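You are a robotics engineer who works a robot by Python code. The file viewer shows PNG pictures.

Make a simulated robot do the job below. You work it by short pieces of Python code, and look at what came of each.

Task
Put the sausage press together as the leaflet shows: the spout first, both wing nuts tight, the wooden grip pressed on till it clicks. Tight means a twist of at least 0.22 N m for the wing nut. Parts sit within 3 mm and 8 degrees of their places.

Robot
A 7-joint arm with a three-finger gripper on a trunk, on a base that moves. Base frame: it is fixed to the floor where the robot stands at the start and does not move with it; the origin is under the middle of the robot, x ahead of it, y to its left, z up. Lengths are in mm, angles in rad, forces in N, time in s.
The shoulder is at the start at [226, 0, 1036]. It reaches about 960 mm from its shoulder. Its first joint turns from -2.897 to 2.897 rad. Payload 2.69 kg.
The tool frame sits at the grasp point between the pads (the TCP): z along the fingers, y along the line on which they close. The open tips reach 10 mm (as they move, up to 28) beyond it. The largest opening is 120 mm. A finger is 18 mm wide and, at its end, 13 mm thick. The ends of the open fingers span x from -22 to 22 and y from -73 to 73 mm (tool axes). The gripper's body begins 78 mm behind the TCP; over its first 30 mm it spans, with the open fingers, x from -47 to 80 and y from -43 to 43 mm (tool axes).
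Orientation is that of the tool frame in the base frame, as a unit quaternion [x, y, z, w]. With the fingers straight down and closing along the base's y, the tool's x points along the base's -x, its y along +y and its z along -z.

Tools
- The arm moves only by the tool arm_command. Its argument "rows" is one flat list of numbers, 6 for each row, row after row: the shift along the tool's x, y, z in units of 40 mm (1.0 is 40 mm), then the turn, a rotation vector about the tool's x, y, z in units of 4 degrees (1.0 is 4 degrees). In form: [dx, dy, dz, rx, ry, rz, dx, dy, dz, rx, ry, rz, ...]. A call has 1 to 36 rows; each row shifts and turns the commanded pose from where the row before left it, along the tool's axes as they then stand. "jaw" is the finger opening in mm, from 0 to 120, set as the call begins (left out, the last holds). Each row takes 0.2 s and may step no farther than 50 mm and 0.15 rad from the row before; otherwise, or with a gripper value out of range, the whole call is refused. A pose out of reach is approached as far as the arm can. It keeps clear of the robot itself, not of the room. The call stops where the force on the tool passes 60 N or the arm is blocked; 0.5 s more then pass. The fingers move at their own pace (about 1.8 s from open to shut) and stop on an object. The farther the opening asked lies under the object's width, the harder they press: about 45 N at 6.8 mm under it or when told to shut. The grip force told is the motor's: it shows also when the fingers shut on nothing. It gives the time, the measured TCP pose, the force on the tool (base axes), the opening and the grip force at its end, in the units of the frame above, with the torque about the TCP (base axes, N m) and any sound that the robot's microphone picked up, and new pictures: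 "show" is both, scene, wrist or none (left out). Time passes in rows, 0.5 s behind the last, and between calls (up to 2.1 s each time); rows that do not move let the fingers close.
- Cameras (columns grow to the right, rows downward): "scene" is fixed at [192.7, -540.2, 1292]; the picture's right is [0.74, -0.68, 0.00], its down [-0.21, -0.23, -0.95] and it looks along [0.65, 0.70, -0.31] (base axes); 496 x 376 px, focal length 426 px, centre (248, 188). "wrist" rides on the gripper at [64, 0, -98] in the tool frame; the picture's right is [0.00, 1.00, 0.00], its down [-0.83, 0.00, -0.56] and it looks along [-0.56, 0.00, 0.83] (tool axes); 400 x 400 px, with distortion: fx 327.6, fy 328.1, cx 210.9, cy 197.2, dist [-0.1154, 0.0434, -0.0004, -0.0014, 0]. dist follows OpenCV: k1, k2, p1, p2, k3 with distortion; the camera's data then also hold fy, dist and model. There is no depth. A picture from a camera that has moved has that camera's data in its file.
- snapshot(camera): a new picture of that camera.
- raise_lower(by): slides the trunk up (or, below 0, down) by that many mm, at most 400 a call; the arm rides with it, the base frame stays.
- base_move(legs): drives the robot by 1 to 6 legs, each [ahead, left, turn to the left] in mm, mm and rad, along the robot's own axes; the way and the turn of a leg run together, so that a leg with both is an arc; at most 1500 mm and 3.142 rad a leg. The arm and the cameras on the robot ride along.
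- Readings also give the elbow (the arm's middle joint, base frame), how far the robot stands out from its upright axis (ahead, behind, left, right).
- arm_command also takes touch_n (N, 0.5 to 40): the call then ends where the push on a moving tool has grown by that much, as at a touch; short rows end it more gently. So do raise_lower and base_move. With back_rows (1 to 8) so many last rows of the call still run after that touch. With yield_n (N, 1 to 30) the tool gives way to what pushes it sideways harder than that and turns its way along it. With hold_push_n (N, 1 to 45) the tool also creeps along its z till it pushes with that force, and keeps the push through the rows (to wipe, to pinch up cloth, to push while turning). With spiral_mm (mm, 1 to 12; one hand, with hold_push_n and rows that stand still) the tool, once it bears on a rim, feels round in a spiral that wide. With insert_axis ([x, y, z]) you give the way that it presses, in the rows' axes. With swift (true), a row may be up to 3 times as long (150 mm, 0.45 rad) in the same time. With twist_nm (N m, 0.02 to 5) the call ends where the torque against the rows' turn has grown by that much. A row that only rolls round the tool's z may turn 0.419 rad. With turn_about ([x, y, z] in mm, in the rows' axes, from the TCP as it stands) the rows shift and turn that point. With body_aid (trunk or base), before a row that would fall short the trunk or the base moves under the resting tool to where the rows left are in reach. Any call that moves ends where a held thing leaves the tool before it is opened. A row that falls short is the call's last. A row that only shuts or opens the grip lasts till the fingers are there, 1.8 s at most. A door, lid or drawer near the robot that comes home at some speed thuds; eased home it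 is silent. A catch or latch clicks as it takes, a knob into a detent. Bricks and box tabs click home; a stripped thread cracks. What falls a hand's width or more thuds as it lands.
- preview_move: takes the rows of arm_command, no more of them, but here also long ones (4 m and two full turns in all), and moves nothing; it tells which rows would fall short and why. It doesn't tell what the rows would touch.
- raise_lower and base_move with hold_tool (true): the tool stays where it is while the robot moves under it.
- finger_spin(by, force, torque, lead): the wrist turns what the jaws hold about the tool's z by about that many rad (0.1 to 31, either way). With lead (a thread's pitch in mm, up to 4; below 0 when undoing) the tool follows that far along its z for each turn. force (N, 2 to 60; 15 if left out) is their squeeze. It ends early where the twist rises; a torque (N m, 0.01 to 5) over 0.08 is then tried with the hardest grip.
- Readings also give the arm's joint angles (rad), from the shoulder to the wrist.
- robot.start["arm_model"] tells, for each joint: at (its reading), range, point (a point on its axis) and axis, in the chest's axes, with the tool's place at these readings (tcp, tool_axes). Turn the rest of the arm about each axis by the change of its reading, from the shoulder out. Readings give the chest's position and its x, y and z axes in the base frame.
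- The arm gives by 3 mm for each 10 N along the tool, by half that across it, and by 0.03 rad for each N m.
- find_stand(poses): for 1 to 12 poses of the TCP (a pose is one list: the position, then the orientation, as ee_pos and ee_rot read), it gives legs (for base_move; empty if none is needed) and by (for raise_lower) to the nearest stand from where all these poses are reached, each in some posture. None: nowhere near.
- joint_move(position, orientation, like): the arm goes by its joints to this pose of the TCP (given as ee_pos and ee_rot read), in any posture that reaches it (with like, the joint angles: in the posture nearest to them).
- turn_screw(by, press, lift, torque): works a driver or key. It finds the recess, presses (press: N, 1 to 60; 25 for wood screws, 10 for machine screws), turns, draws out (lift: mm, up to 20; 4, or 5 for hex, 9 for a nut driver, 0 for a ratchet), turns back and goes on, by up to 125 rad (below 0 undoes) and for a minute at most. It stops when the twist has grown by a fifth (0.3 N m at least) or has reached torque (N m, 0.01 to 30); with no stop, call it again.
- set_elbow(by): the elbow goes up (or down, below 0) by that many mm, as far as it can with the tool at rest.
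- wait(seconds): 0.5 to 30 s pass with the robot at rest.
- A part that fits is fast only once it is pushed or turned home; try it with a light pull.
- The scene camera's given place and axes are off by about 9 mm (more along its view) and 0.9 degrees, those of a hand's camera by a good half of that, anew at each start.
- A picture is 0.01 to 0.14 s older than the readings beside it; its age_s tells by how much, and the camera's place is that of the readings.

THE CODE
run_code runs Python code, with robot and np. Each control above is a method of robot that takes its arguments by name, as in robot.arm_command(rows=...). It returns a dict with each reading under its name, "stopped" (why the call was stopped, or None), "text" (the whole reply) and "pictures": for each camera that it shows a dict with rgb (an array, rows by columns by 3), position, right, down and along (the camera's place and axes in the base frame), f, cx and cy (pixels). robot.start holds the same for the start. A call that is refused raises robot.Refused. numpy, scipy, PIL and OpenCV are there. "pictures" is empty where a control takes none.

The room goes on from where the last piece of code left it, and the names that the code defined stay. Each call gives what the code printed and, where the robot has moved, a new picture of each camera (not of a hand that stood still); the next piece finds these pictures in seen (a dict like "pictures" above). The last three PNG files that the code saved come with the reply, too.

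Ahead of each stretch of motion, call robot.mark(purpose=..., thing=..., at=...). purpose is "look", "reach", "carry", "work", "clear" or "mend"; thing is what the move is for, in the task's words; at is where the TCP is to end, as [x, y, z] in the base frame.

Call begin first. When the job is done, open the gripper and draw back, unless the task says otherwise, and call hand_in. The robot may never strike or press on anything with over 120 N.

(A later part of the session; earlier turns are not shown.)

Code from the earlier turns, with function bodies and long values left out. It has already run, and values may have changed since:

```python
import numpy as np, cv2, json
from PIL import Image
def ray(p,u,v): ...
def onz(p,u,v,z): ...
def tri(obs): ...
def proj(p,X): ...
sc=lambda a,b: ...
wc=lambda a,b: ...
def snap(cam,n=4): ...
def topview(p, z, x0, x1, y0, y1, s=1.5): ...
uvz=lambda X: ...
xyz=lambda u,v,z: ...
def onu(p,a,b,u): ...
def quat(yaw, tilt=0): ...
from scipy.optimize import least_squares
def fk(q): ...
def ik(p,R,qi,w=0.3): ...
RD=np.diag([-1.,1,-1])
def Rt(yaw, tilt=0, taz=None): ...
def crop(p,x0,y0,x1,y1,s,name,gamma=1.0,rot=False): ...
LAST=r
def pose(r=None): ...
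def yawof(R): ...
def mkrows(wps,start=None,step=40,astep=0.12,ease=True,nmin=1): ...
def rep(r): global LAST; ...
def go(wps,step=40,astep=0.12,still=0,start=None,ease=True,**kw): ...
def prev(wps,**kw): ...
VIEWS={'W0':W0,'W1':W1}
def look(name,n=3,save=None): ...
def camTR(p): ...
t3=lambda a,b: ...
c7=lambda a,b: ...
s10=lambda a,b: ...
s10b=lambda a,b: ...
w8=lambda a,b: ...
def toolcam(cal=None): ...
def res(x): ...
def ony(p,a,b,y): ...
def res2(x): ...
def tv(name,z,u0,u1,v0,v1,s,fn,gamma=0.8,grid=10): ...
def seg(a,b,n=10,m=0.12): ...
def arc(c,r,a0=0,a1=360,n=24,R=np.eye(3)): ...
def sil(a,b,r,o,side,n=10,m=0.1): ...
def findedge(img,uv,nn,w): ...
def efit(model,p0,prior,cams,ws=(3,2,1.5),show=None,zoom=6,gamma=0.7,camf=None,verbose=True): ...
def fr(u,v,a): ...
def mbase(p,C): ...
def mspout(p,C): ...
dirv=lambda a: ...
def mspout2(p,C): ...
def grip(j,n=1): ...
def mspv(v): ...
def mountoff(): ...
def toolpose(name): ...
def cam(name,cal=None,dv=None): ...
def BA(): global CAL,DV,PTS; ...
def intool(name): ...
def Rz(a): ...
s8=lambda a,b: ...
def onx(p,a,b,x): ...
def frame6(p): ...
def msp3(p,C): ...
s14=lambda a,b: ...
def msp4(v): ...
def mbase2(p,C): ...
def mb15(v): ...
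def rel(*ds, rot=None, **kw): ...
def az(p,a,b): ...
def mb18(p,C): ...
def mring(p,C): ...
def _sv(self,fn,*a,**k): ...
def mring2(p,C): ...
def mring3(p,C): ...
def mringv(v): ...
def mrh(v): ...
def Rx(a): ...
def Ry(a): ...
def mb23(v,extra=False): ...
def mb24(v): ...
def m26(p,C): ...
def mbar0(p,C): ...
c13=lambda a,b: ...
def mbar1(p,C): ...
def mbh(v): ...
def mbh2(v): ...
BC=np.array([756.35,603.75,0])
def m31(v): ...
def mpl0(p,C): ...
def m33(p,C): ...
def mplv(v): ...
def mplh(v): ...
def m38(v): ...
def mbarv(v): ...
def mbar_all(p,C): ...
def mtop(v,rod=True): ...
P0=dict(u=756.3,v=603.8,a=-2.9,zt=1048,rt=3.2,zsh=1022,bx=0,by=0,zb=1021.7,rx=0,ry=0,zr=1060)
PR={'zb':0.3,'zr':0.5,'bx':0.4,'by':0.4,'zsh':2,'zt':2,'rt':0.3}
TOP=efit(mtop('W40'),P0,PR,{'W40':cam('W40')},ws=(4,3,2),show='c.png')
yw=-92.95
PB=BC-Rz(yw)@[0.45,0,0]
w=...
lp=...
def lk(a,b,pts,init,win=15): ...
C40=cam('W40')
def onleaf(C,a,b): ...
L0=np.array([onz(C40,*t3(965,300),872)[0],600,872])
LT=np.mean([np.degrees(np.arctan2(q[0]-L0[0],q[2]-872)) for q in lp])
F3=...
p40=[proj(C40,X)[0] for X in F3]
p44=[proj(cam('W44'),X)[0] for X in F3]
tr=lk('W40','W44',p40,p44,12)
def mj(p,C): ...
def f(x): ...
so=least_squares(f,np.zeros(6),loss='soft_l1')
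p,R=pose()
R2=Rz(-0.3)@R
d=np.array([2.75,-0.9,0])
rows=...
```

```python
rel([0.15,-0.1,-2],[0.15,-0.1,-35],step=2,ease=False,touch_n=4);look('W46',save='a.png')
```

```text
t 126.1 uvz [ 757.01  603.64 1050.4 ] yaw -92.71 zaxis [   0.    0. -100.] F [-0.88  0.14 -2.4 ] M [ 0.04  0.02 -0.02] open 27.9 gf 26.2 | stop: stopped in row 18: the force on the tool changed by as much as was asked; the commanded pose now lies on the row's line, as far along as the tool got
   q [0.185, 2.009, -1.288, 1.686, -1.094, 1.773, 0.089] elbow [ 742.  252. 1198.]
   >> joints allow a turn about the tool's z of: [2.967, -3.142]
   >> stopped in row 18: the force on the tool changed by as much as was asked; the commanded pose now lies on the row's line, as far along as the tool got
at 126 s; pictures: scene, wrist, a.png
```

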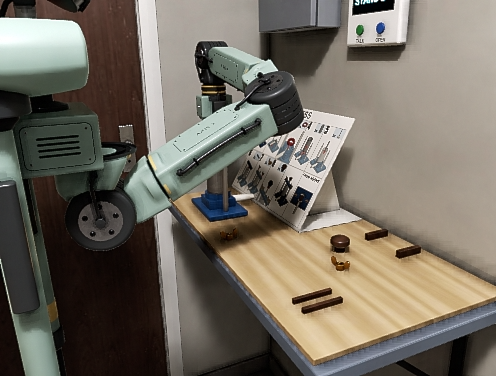

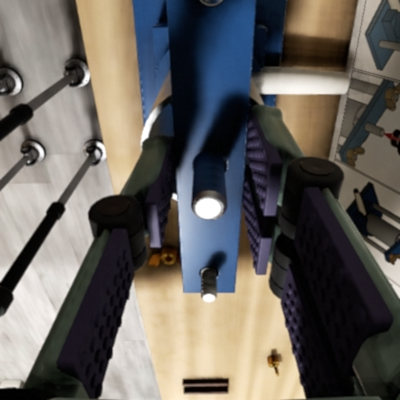

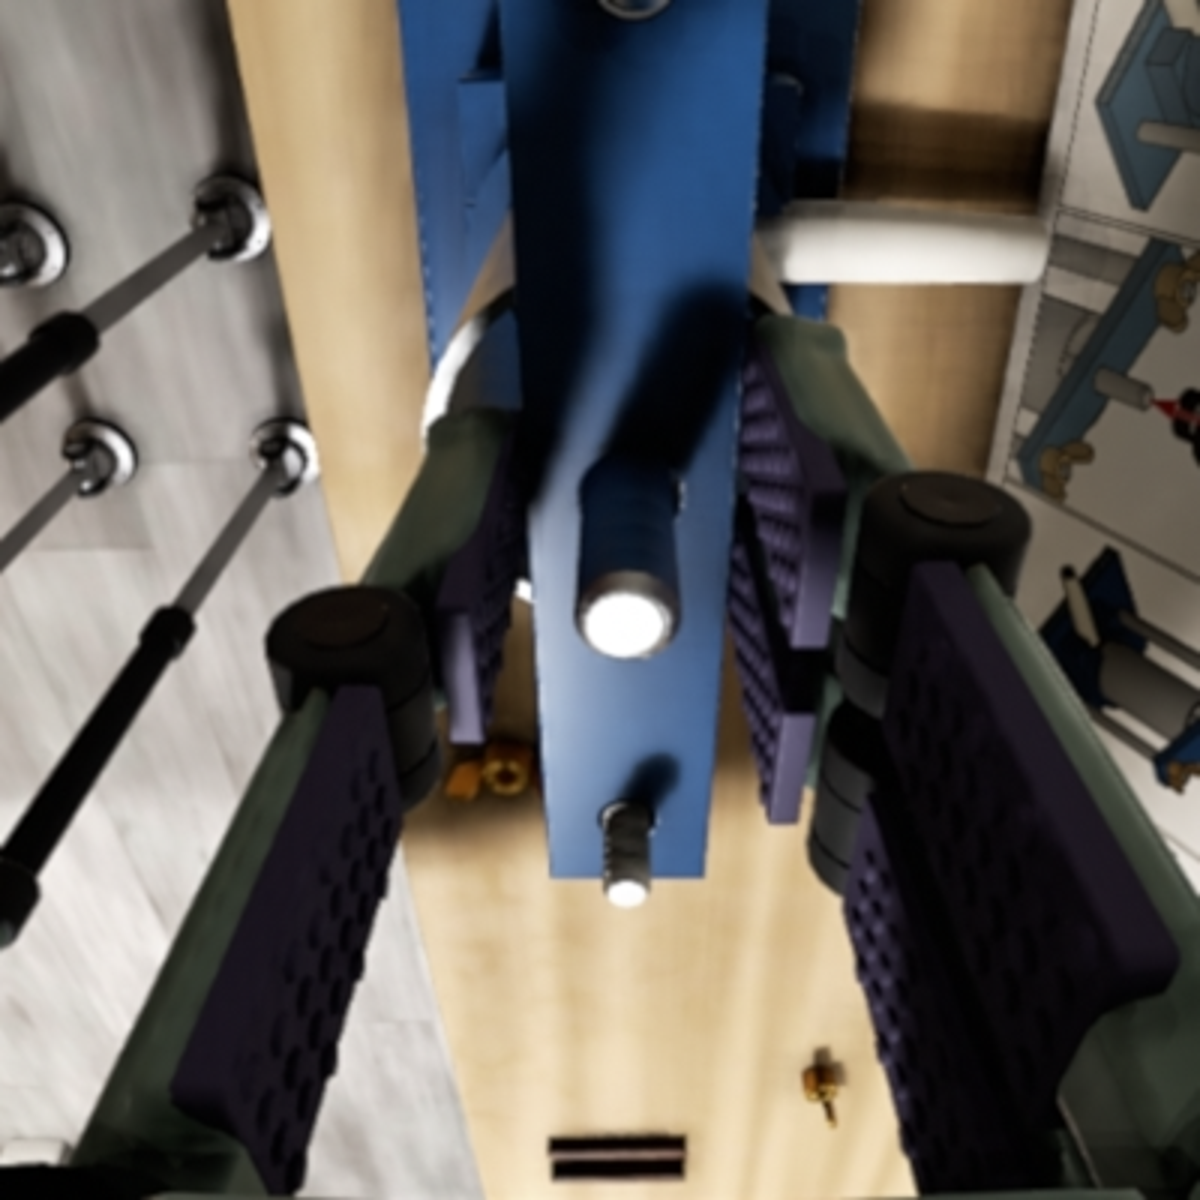

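```python
robot.mark(purpose='clear',thing='cross bar',at=list(xyz(756,604,1100)))
rep(robot.arm_command(rows=[0,0,0.4/40,0,0,0]+[0]*6*2,jaw=40))
go([((756.5,603.5,1098),Rt(-93))],step=20);look('W47',save='a.png')
def tile(L,fn,h=500):
    ts=[]
    for v,box,g in L:
        a=((VIEWS[v]['rgb']/255.)**g*255).astype(np.uint8);im=Image.fromarray(a).crop(box);ts.append(np.array(im.resize((int(im.size[0]*h/im.size[1]),h),Image.BICUBIC)))
    Image.fromarray(np.concatenate(ts,1)).save(fn)
tile([('W43',(30,180,105,240),0.7),('W37',(120,128,180,170),0.8),('S0',(326,250,356,276),0.8),('S0',(214,222,244,246),0.8)],'b.png')
tile([('W32',(190,295,235,375),0.6),('W23',(345,195,400,290),0.6),('W26',(0,185,50,260),0.6),('W26',(365,185,400,255),0.6),('W46',(192,258,228,308),0.6)],'c.png',700)
```

```text
t 127.3 uvz [ 756.88  603.71 1050.  ] yaw -92.71 zaxis [   0.    0. -100.] F [-0.09  0.29  1.  ] M [-0.01  0.03  0.01] open 40.0 gf 0.0 | stop: None
   q [0.185, 2.007, -1.29, 1.686, -1.094, 1.772, 0.089] elbow [ 740.  250. 1197.]
   >> mean force: [0.17, 0.66, 0.96]
   >> joints allow a turn about the tool's z of: [2.967, -3.142]
t 128.6 uvz [ 755.36  602.91 1098.5 ] yaw -93.29 zaxis [   0.    0. -100.] F [-0.51 -0.06  1.3 ] M [0.01 0.01 0.03] open 40.0 gf 0.0 | stop: None
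   q [0.162, 2.068, -1.244, 1.59, -1.045, 1.845, 0.07] elbow [ 731.  260. 1213.]
   >> joints allow a turn about the tool's z of: [2.967, -3.142]
at 129 s; pictures: scene, wrist, a.png, b.png, c.png
```

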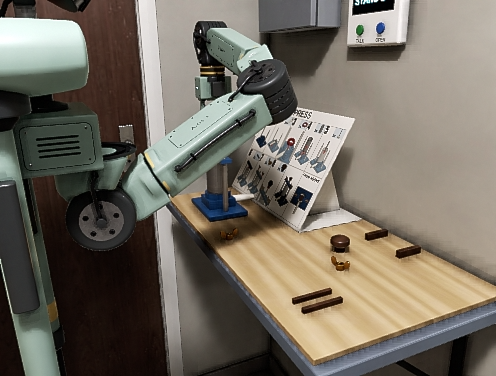

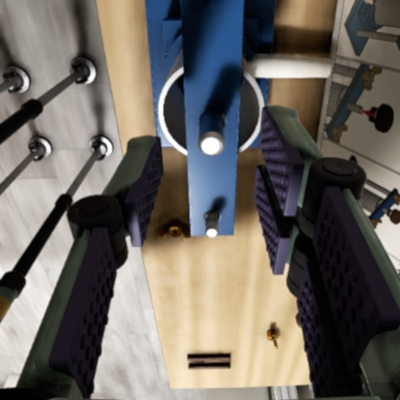

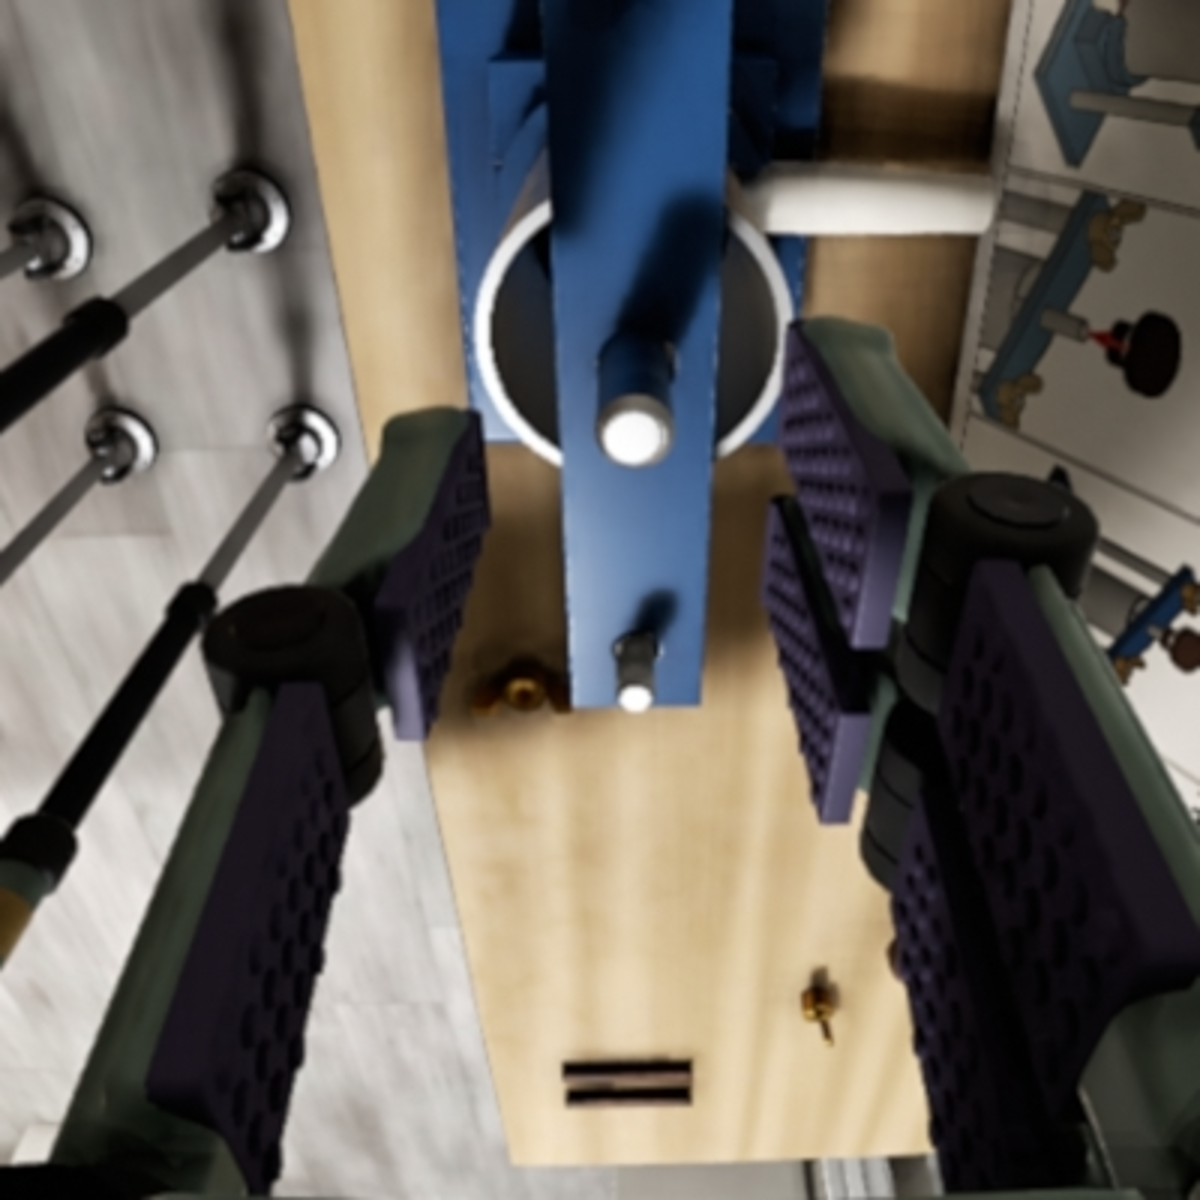

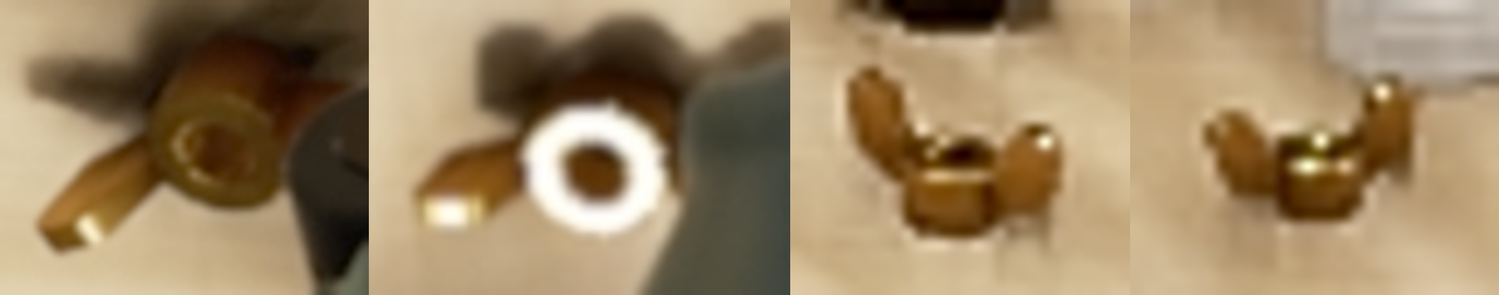

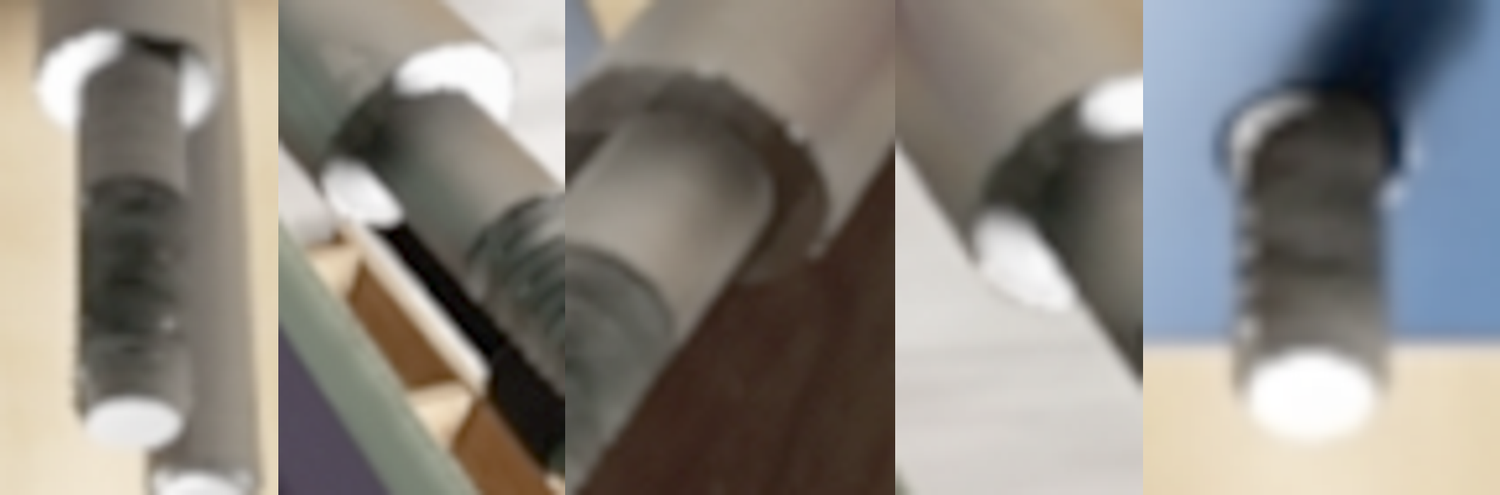

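```python
def mnut(vs):
    def m(p,C):
        c=[p['u'],p['v'],p['z']];E=[]
        for v,rg in vs:
            E+=[(v,arc(c,p['r'],*rg,10)),(v,arc(c,p['ri'],0,360,10))]
        return E
    return m
N1=efit(mnut([('W37',(-150,-30)),('W2',(40,140)),('W2',(-130,-50)),('W1',(-130,-50))]),dict(u=702.1,v=405.3,z=883,r=9,ri=3.8),{},{v:cam(v) for v in ('W37','W2','W1')},ws=(3,2,1.5),show='b.png')
N2=efit(mnut([('W3',(-30,30)),('W3',(110,200)),('W43',(110,200))]),dict(u=840.8,v=164.5,z=883,r=9,ri=3.8),{},{v:cam(v) for v in ('W3','W43')},ws=(3,2,1.5),show='c.png')
wa=tri([(cam('W2'),*t3(422,168)),(cam('W37'),*t3(396,474)),(cam('S0'),*s10b(420,972))]);wb=tri([(cam('W2'),*t3(455,268)),(cam('S0'),*s10b(545,945)),(cam('W1'),*t3(30,332))]);print(wa,wb,np.degrees(np.arctan2(*(wb[0]-wa[0])[1::-1])))
wa=tri([(cam('W3'),*t3(480,200)),(cam('W43'),*t3(135,682)),(cam('S0'),*s10(30,420))]);wb=tri([(cam('W3'),*t3(413,315)),(cam('W4'),*t3(120,180)),(cam('S0'),*s10(182,470))]);print(wa,wb,np.degrees(np.arctan2(*(wb[0]-wa[0])[1::-1])))
def mtop2(v):
    def m(p,C):
        F,R=fr(p['u'],p['v'],p['a']);o=C[v]['position'];d=62.1;zb=p['zb']
        return [(v,arc(F(0,-d,p['zt']),p['rt'],0,360,12,R)),(v,arc(F(p['rx'],p['ry'],p['zr']),4.5,0,360,14,R))]+[(v,seg(F(p['bx']+s*14,-75,zb),F(p['bx']+s*14,55,zb),16)) for s in (-1,1)]+[(v,seg(F(-14,-78+p['by'],zb),F(-5,-78+p['by'],zb),4)),(v,seg(F(14,-78+p['by'],zb),F(5,-78+p['by'],zb),4))]
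    return m
TOP2=efit(mtop2('W47'),dict(u=756.5,v=603.3,a=-3,zt=1047.1,rt=3.1,rx=0,ry=0,zr=1060,bx=0,by=0,zb=1030.3),{'a':0.1,'zt':0.3,'zr':0.3,'zb':0.5,'rx':0.5,'ry':0.5,'bx':0.5,'by':0.5},{'W47':cam('W47')},ws=(3,2))
```

```text
u=702.36(0.08) v=405.21(0.11) z=882.07(0.27) r=8.71(0.08) ri=3.96(0.06) | rms px 0.29
u=840.35(0.05) v=164.39(0.07) z=883.42(0.09) r=8.86(0.06) ri=4.03(0.06) | rms px 0.20
(array([685.03, 405.82, 891.26]), array([0.45, 1.09, 0.7 ])) (array([717.59, 406.44, 891.22]), array([1.78, 0.93, 1.05])) 1.0981437656585007
(array([833.46, 181.54, 890.6 ]), array([1.6 , 1.31, 1.1 ])) (array([846.83, 146.97, 891.53]), array([0.21, 1.25, 1.18])) -68.86286906693805
u=756.68(0.11) v=602.51(0.24) a=-2.89(0.06) zt=1047.08(0.26) rt=3.09(0.07) rx=-0.58(0.13) ry=-0.28(0.28) zr=1059.86(0.34) bx=0.22(0.11) by=0.21(0.35) zb=1031.20(0.35) | rms px 0.37
at 129 s; pictures: b.png, c.png
```

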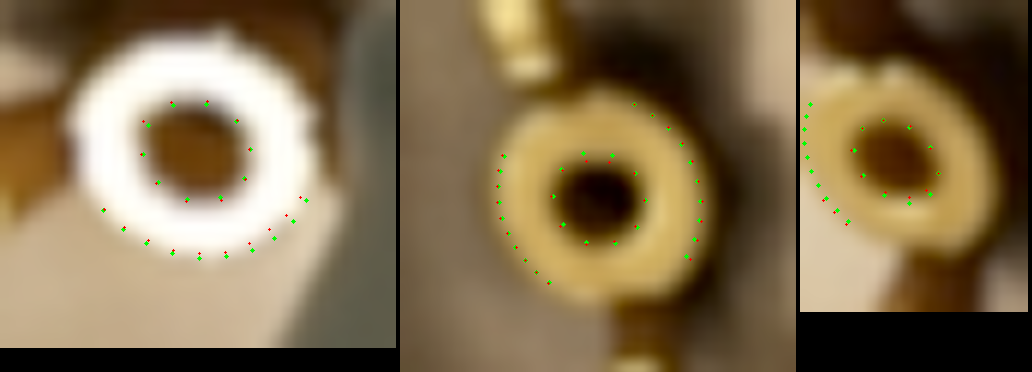

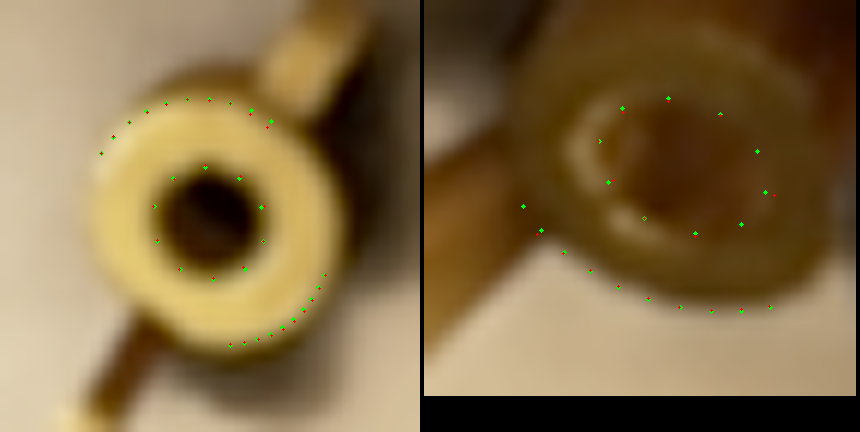

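```python
G=np.array([702.3,405.3,0])-Rz(1)@[0,0.5,0]
w=[((742,520,1103),Rt(-72)),((715,430,1060),Rt(-35)),(G+[0,0,980],Rt(-3)),(G+[0,0,928],Rt(1))]
prev(w)
robot.mark(purpose='reach',thing='wing nut',at=list(xyz(G[0],G[1],901)))
go(w,jaw=30);look('W48',save='a.png')
```

```text
every row is in reach
t 132.2 uvz [702.78 405.68 925.8 ] yaw 0.97 zaxis [  -0.2    0.2 -100. ] F [-0.6  -0.09 -0.3 ] M [-0.04 -0.02  0.  ] open 30.0 gf 0.0 | stop: None
   q [0.801, 1.737, -1.23, 2.368, -1.208, 1.682, -1.543] elbow [ 687.   49. 1107.]
   >> joints allow a turn about the tool's z of: [4.712, -1.571]
at 132 s; pictures: scene, wrist, a.png
```

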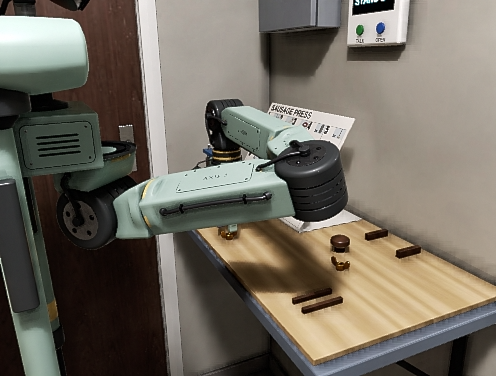

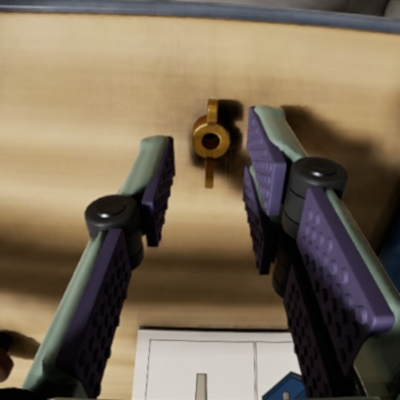

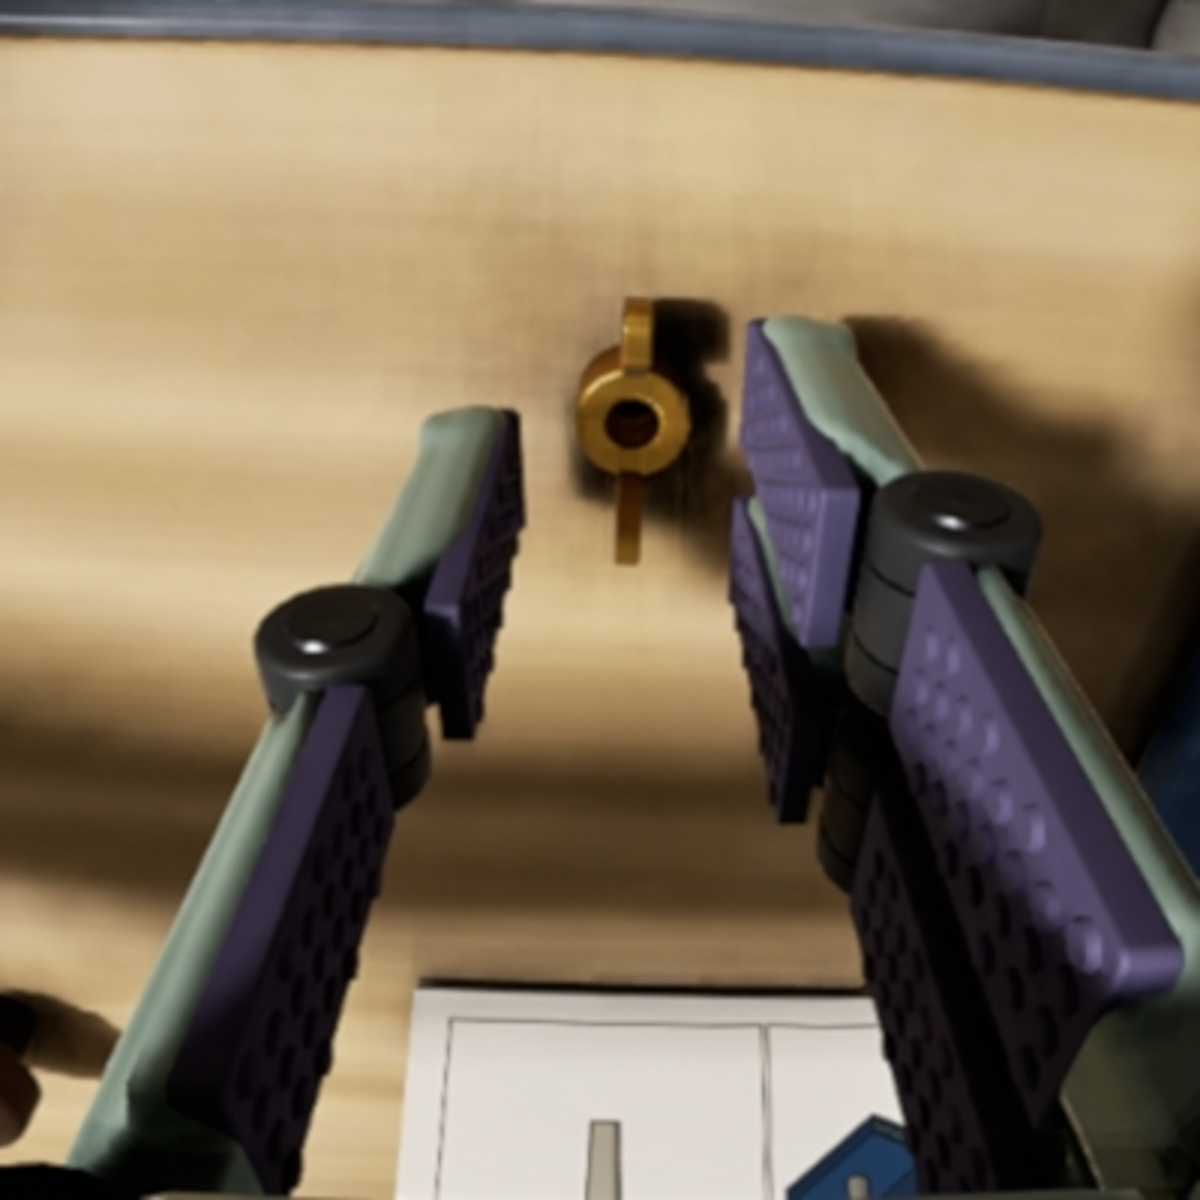

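```python
def mnh(v):
    def m(p,C):
        c=[p['u'],p['v'],p['z']];a=p['a']
        return [(v,arc(c,p['r'],a+25,a+85,8)),(v,arc(c,p['r'],a-85,a-25,8)),(v,arc(c,p['ri'],0,360,16))]
    return m
o=efit(mnh('W48'),dict(u=702.3,v=405.3,z=882.7,r=8.9,ri=4,a=1),{'z':0.2,'a':0.01},{'W48':cam('W48')},ws=(4,3,2),show='b.png')
pp,R=cam('W48')['tool'];print(pp,R[:,2]*1000)
d=np.array([o['u'],o['v'],0])-R@[0,0.5,0]-pp*[1,1,0];d[2]=0;print(d)
rel(d+[0,0,-8],d+[0,0,904.5-pp[2]],step=8,touch_n=4,rot=Rz(-0.7))
if not LAST['stopped']: rel([0,0,-8],step=1.5,ease=False,touch_n=3)
look('W49')
HN=efit(mnh('W49'),dict(u=0,v=0.5,z=-17.5,r=8.9,ri=4,a=0),{'z':0.3,'a':0.01},{'W49':intool('W49')},ws=(5,3,2),show='c.png')
```

```text
u=703.02(0.11) v=406.03(0.04) z=882.70(0.20) r=8.89(0.06) ri=4.17(0.04) a=1.00(0.01) | rms px 0.31
[702.55 405.71 925.75] [   -1.69     0.59 -1000.  ]
[ 0.48 -0.18  0.  ]
t 133.5 uvz [703.26 403.52 906.4 ] yaw 0.51 zaxis [  -0.     0.2 -100. ] F [0.77 0.87 0.  ] M [0.01 0.01 0.02] open 30.0 gf 0.0 | stop: None
   q [0.806, 1.714, -1.283, 2.391, -1.262, 1.656, -1.532] elbow [ 683.   45. 1100.]
   >> joints allow a turn about the tool's z of: [4.712, -1.571]
t 135.3 uvz [701.55 405.92 901.  ] yaw 0.51 zaxis [  -0.     0.2 -100. ] F [ 0.38  0.12 -0.2 ] M [ 0.   -0.01  0.01] open 30.0 gf 0.0 | stop: stopped in row 6: the force on the tool changed by as much as was asked; the commanded pose now lies on the row's line, as far along as the tool got
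   q [0.806, 1.709, -1.295, 2.398, -1.274, 1.651, -1.529] elbow [ 689.   45. 1099.]
   >> joints allow a turn about the tool's z of: [4.712, -1.571]
   >> stopped in row 6: the force on the tool changed by as much as was asked; the commanded pose now lies on the row's line, as far along as the tool got
u=0.79(0.17) v=1.14(0.03) z=-17.50(0.30) r=8.90(0.05) ri=4.20(0.04) a=-0.00(0.01) | rms px 0.08
at 135 s; pictures: scene, wrist, b.png, c.png
```

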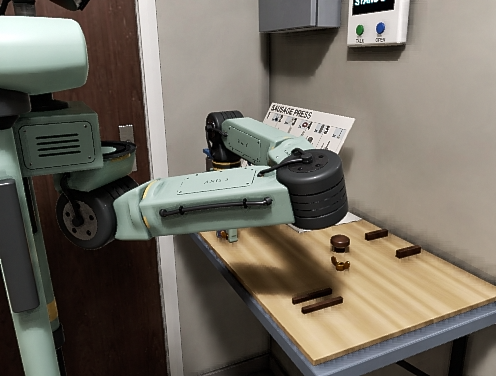

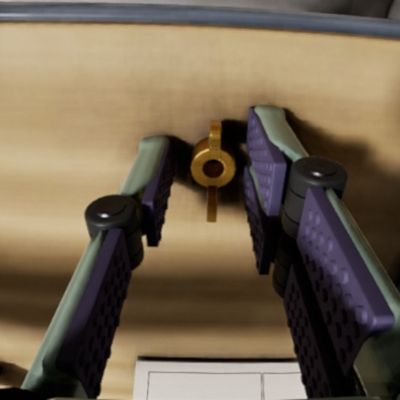

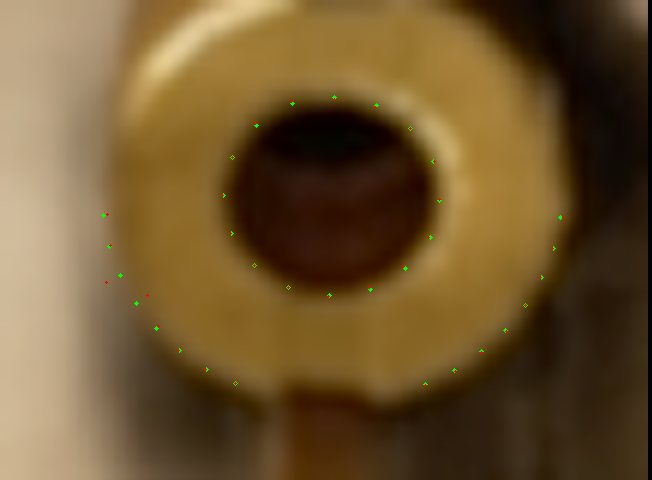

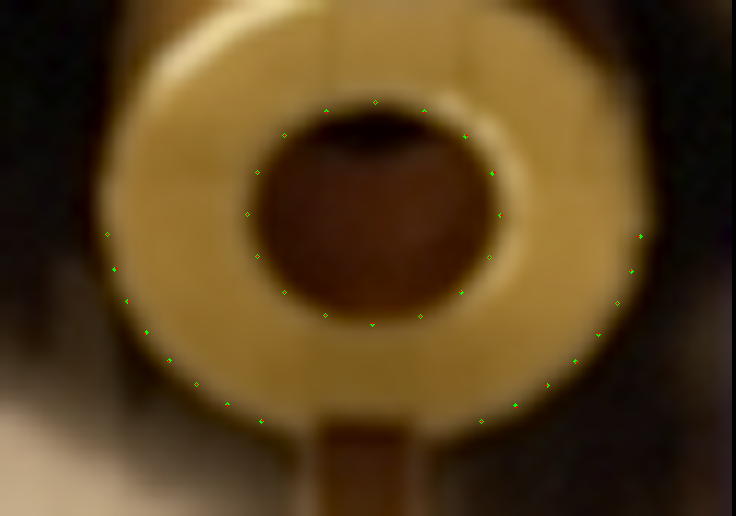

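```python
rep(robot.arm_command(rows=[-0.6/40,0.55/40,-1.3/40,0,0,0]+[0]*6*4,jaw=12.5));look('W50')
robot.mark(purpose='carry',thing='wing nut',at=list(xyz(753.5,541,1070)))
rel([0,0,10],[0,0,35],step=10);look('W51');crop(VIEWS['W51'],150,95,280,240,8,'a.png',0.7)
for v in ('W50','W51'):
    HN=efit(mnh(v),dict(u=0,v=0.5,z=-18.8,r=8.9,ri=4.2,a=0),{'z':0.1,'a':0.01},{v:intool(v)},ws=(5,3,2),show='c.png')
```

```text
t 137.0 uvz [702.24 405.72 904.4 ] yaw 0.51 zaxis [   0.2    0.2 -100. ] F [0.89 0.18 4.5 ] M [ 0.01 -0.04 -0.03] open 15.9 gf 20.4 | stop: None
   q [0.803, 1.712, -1.292, 2.393, -1.271, 1.653, -1.529] elbow [ 687.   47. 1099.]
   >> mean force: [0.0, 0.13, 0.5]
   >> joints allow a turn about the tool's z of: [4.712, -1.571]
t 138.3 uvz [703.69 405.13 935.4 ] yaw 0.51 zaxis [  -0.     0.2 -100. ] F [-0.31  0.32 -0.6 ] M [0.02 0.05 0.  ] open 15.9 gf 20.6 | stop: None
   q [0.801, 1.749, -1.206, 2.356, -1.185, 1.695, -1.539] elbow [ 683.   48. 1116.]
   >> joints allow a turn about the tool's z of: [4.712, -1.571]
u=-0.22(0.07) v=0.81(0.04) z=-18.80(0.10) r=8.81(0.05) ri=4.20(0.03) a=-0.00(0.01) | rms px 0.29
u=-0.35(0.08) v=0.77(0.05) z=-18.80(0.10) r=8.71(0.06) ri=4.33(0.04) a=-0.00(0.01) | rms px 0.51
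at 138 s; pictures: scene, wrist, a.png, c.png
```

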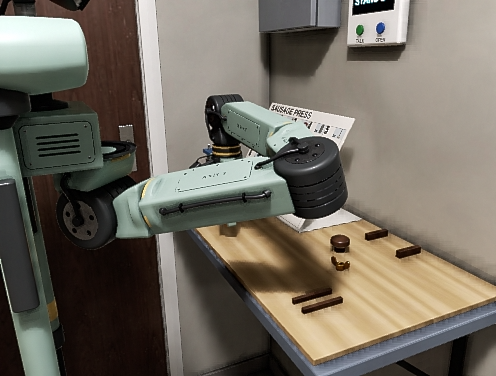

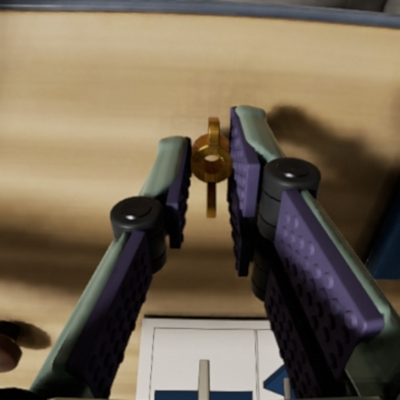

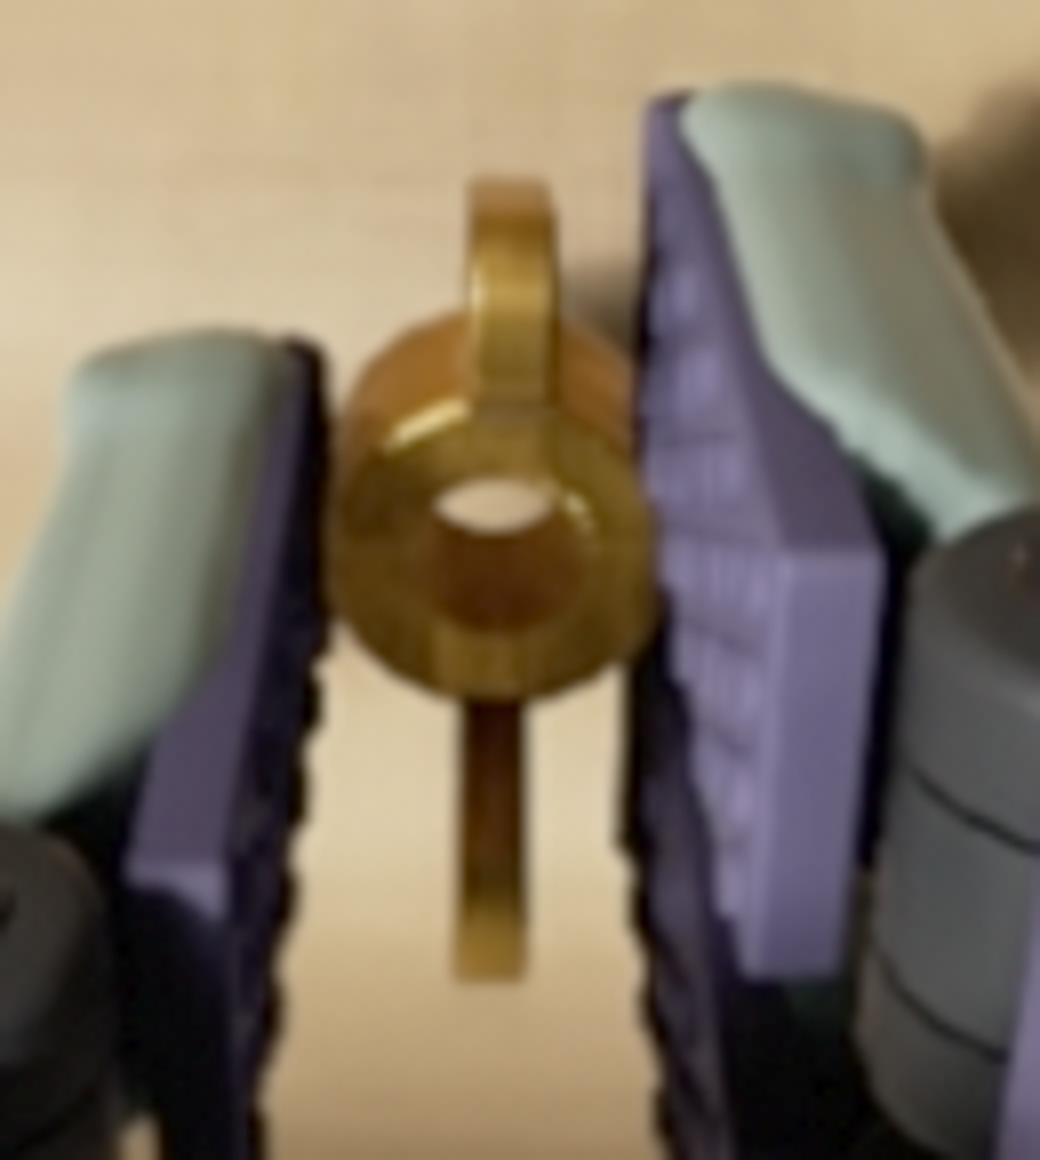

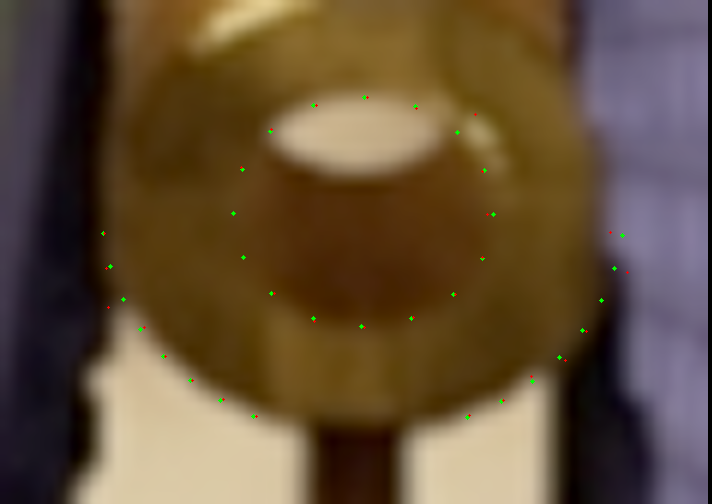

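```python
SR=np.array([753.3,541.2,0]);SL=np.array([759.7,665.3,0])
yw=0.5;PN=SR-Rz(yw)@[0,0.8,0]
w=[((712,430,1020),Rt(yw)),((735,490,1092),Rt(yw)),(PN+[-1,-8,1098],Rt(yw)),(PN+[0,0,1090],Rt(yw)),(PN+[0,0,1081.5],Rt(yw))]
go(w,step=30,still=1);look('W52',save='a.png');crop(VIEWS['W52'],150,60,330,240,7,'b.png',0.6)
```

```text
t 140.7 uvz [ 753.47  541.23 1082.5 ] yaw 0.51 zaxis [  -0.     0.2 -100. ] F [ 0.6  -0.23 -0.1 ] M [ 0.01 -0.01 -0.01] open 15.9 gf 20.6 | stop: None
   q [0.361, 2.03, -1.175, 1.77, -1.025, 1.824, -1.578] elbow [ 725.  194. 1208.]
   >> joints allow a turn about the tool's z of: [4.538, -1.396]
at 141 s; pictures: scene, wrist, a.png, b.png
```

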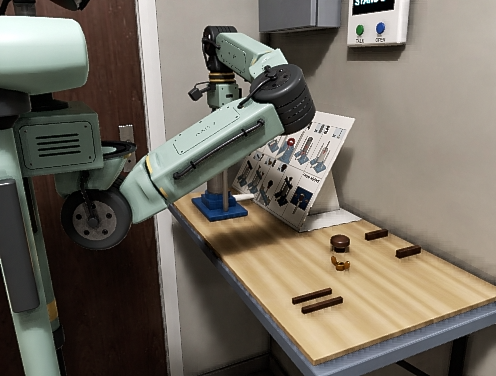

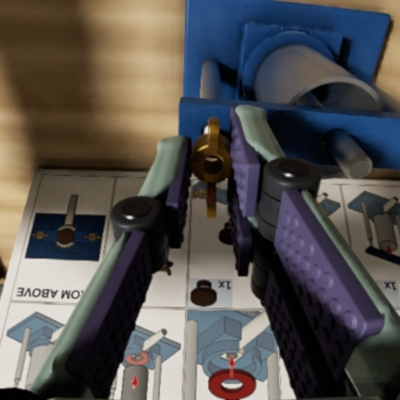

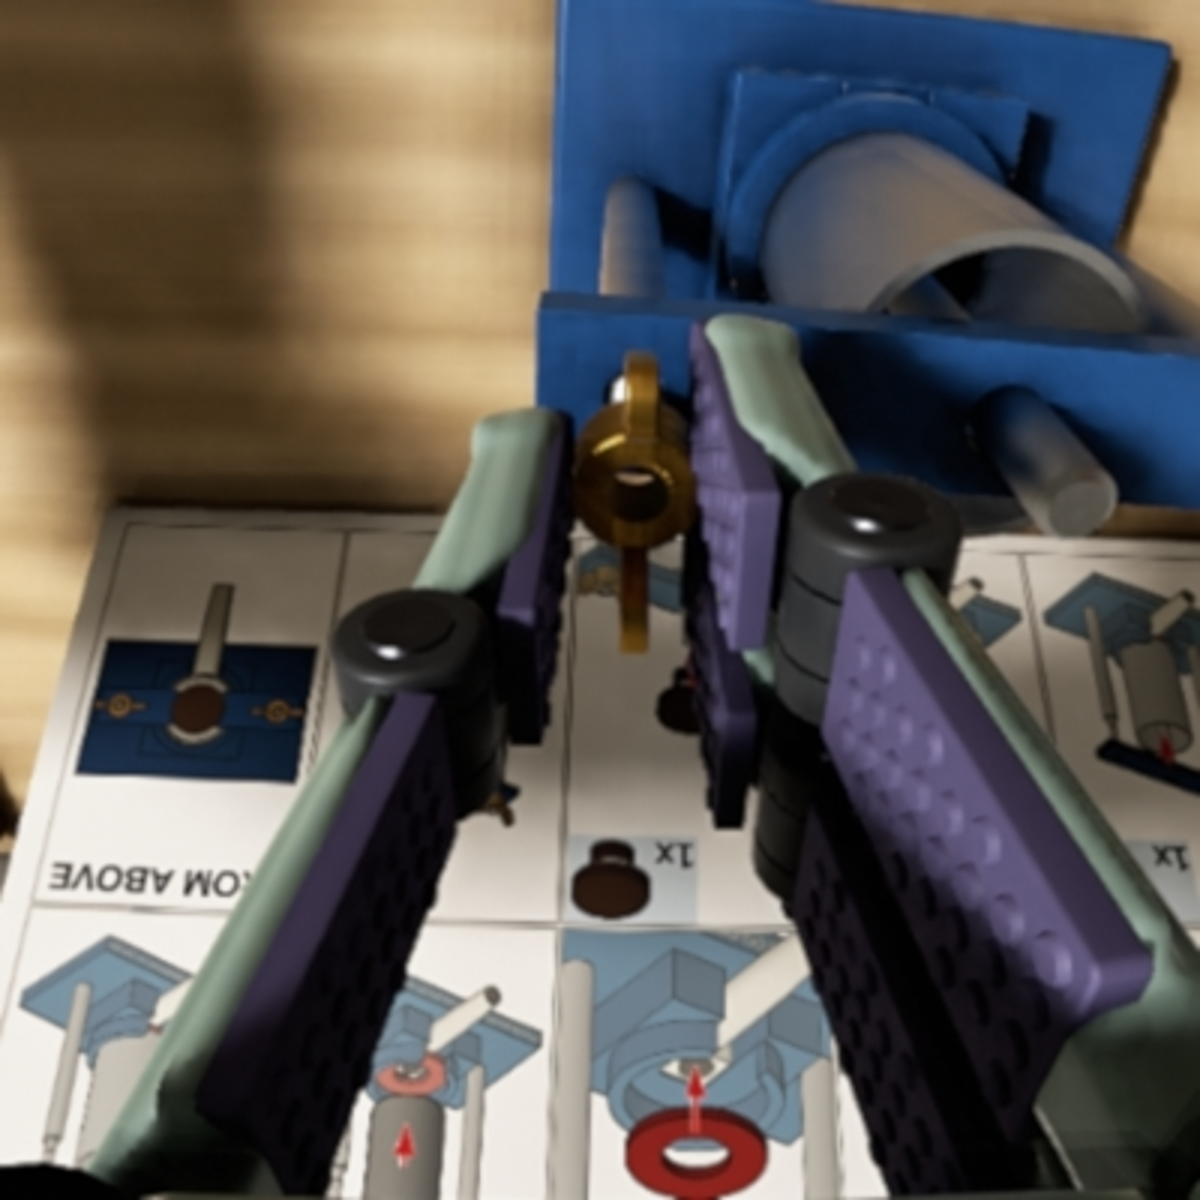

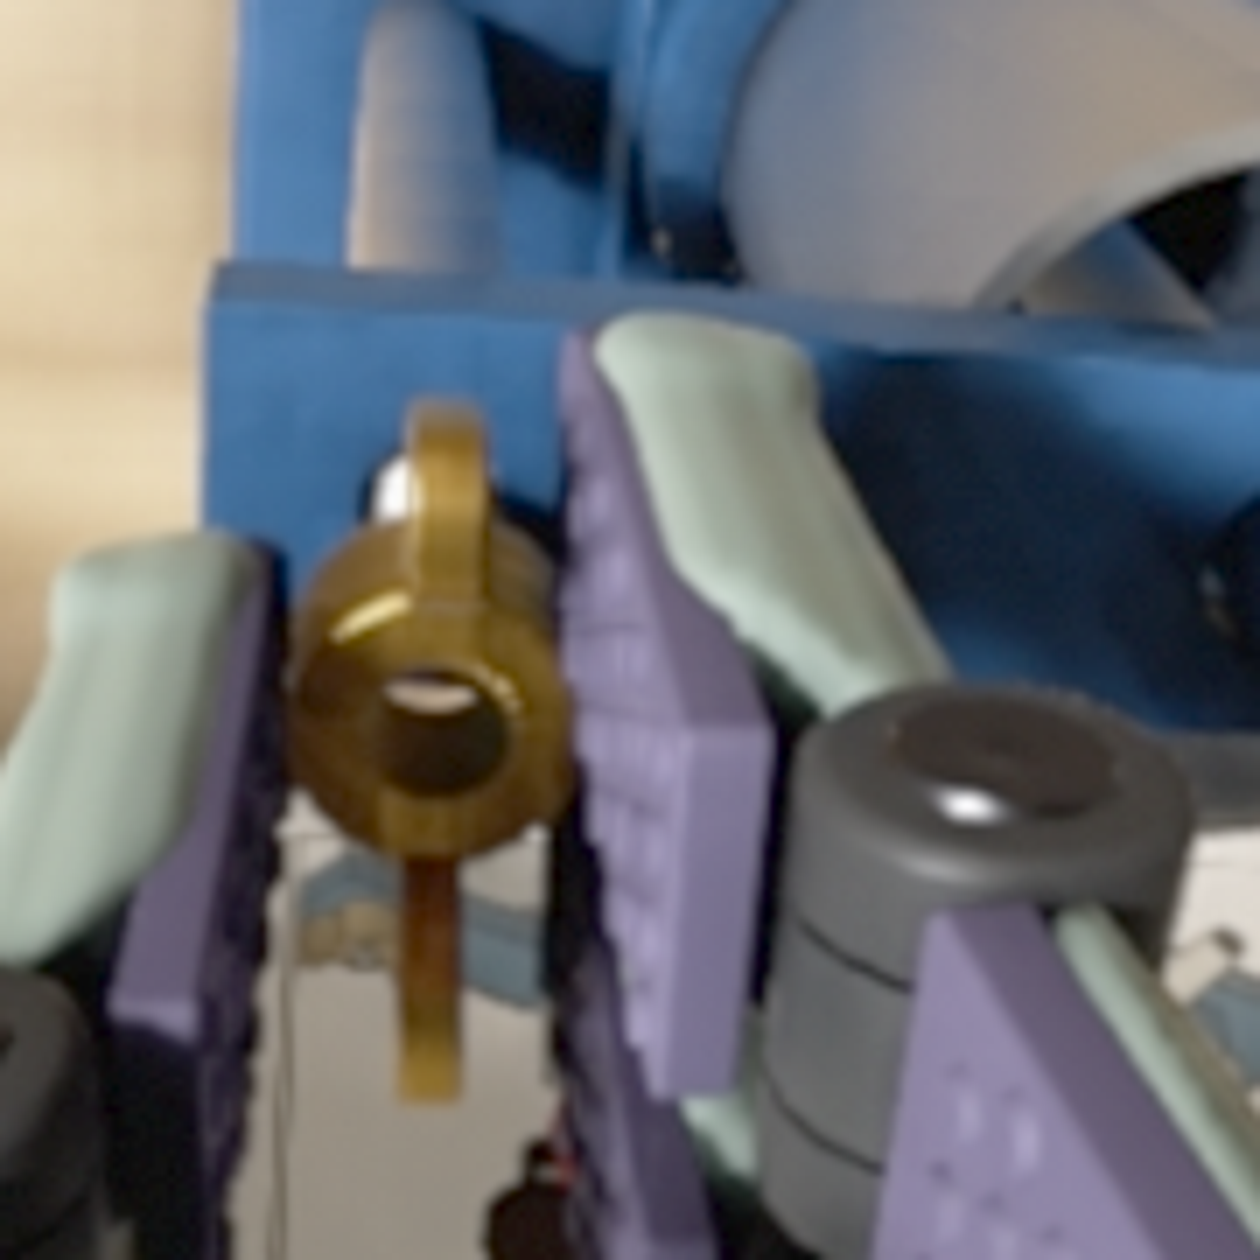

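```python
def m52(v):
    def m(p,C):
        F,R=fr(p['u'],p['v'],p['a']);o=C[v]['position'];zb=p['zb'];bx=p['bx']
        return [(v,sil(F(0,0,900),F(0,0,975),p['rp'],o,s,8)) for s in (-1,1)]+[(v,seg(F(bx-14,-15,zb),F(bx-14,8,zb),8)),(v,seg(F(bx-14,28,zb),F(bx-14,85,zb),10)),(v,seg(F(bx-14,-15,zb-p['t']),F(bx-14,80,zb-p['t']),14)),
          (v,seg(F(-13,-16+p['by'],zb),F(3,-16+p['by'],zb),6)),(v,seg(F(bx+14,75,zb),F(bx+14,88,zb),4)),(v,arc(F(p['rx'],62.1+p['ry'],1058.7),5.95,-50,90,10,R)),(v,sil(F(p['rx'],62.1+p['ry'],1036),F(p['rx'],62.1+p['ry'],1058),5.95,o,1,6)),(v,sil(F(p['rx'],62.1+p['ry'],1036),F(p['rx'],62.1+p['ry'],1058),5.95,o,-1,6))]
    return m
o=efit(m52('W52'),dict(u=753.3,v=541.2,a=-2.95,zb=1030.8,t=8,bx=0.2,by=0,rp=6.95,rx=-0.6,ry=-0.3),{'a':0.2,'zb':0.7,'t':0.3,'bx':0.1,'by':0.5,'rp':0.2,'rx':0.15,'ry':0.4},{'W52':cam('W52')},ws=(4,3,2),show='c.png')
HN=efit(mnh('W52'),dict(u=0,v=0.8,z=-19.3,r=8.85,ri=4.2,a=0),{'z':0.1,'a':0.01},{'W52':intool('W52')},ws=(3,2))
pp,R=cam('W52')['tool'];nb=pp+R@RD@[HN['u'],HN['v'],-29.5];print(pp,R[:,2]*1000,'nut bottom',nb,'d',np.array([o['u'],o['v']])-nb[:2])
```

```text
u=753.37(0.28) v=542.47(0.06) a=-2.76(0.07) zb=1030.45(0.75) t=9.51(0.25) bx=0.13(0.13) by=-0.13(0.11) rp=7.21(0.07) rx=-0.25(0.28) ry=0.82(0.12) | rms px 0.42
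u=0.39(0.11) v=0.97(0.06) z=-19.30(0.10) r=8.47(0.09) ri=3.92(0.07) a=0.00(0.01) | rms px 0.65
[ 753.48  541.46 1082.23] [    0.04     0.9  -1000.  ] nut bottom [ 753.86  542.46 1052.74] d [-0.49  0.01]
at 141 s; pictures: c.png
```

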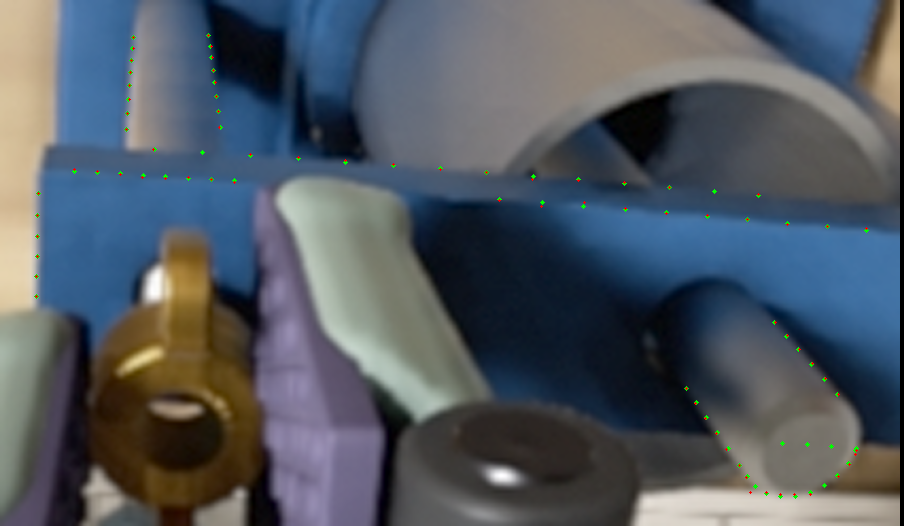

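```python
z0=pose()[0][2]
rel([-0.2,0.1,-2],[-0.2,0.1,-16],step=1.2,ease=False,touch_n=3);print('went down',z0-pose()[0][2])
look('W53');crop(VIEWS['W53'],150,60,330,240,7,'b.png',0.6)
```

```text
t 144.3 uvz [ 752.95  540.54 1068.7 ] yaw 0.51 zaxis [  -0.     0.2 -100. ] F [ 0.    0.32 -2.1 ] M [ 0.01 -0.03  0.  ] open 16.3 gf 19.7 | stop: stopped in row 14: the force on the tool changed by as much as was asked; the commanded pose now lies on the row's line, as far along as the tool got
   q [0.367, 2.012, -1.19, 1.799, -1.04, 1.803, -1.567] elbow [ 729.  194. 1204.]
   >> joints allow a turn about the tool's z of: [4.538, -1.396]
   >> stopped in row 14: the force on the tool changed by as much as was asked; the commanded pose now lies on the row's line, as far along as the tool got
went down 13.799999999999955
at 144 s; pictures: scene, wrist, b.png
```

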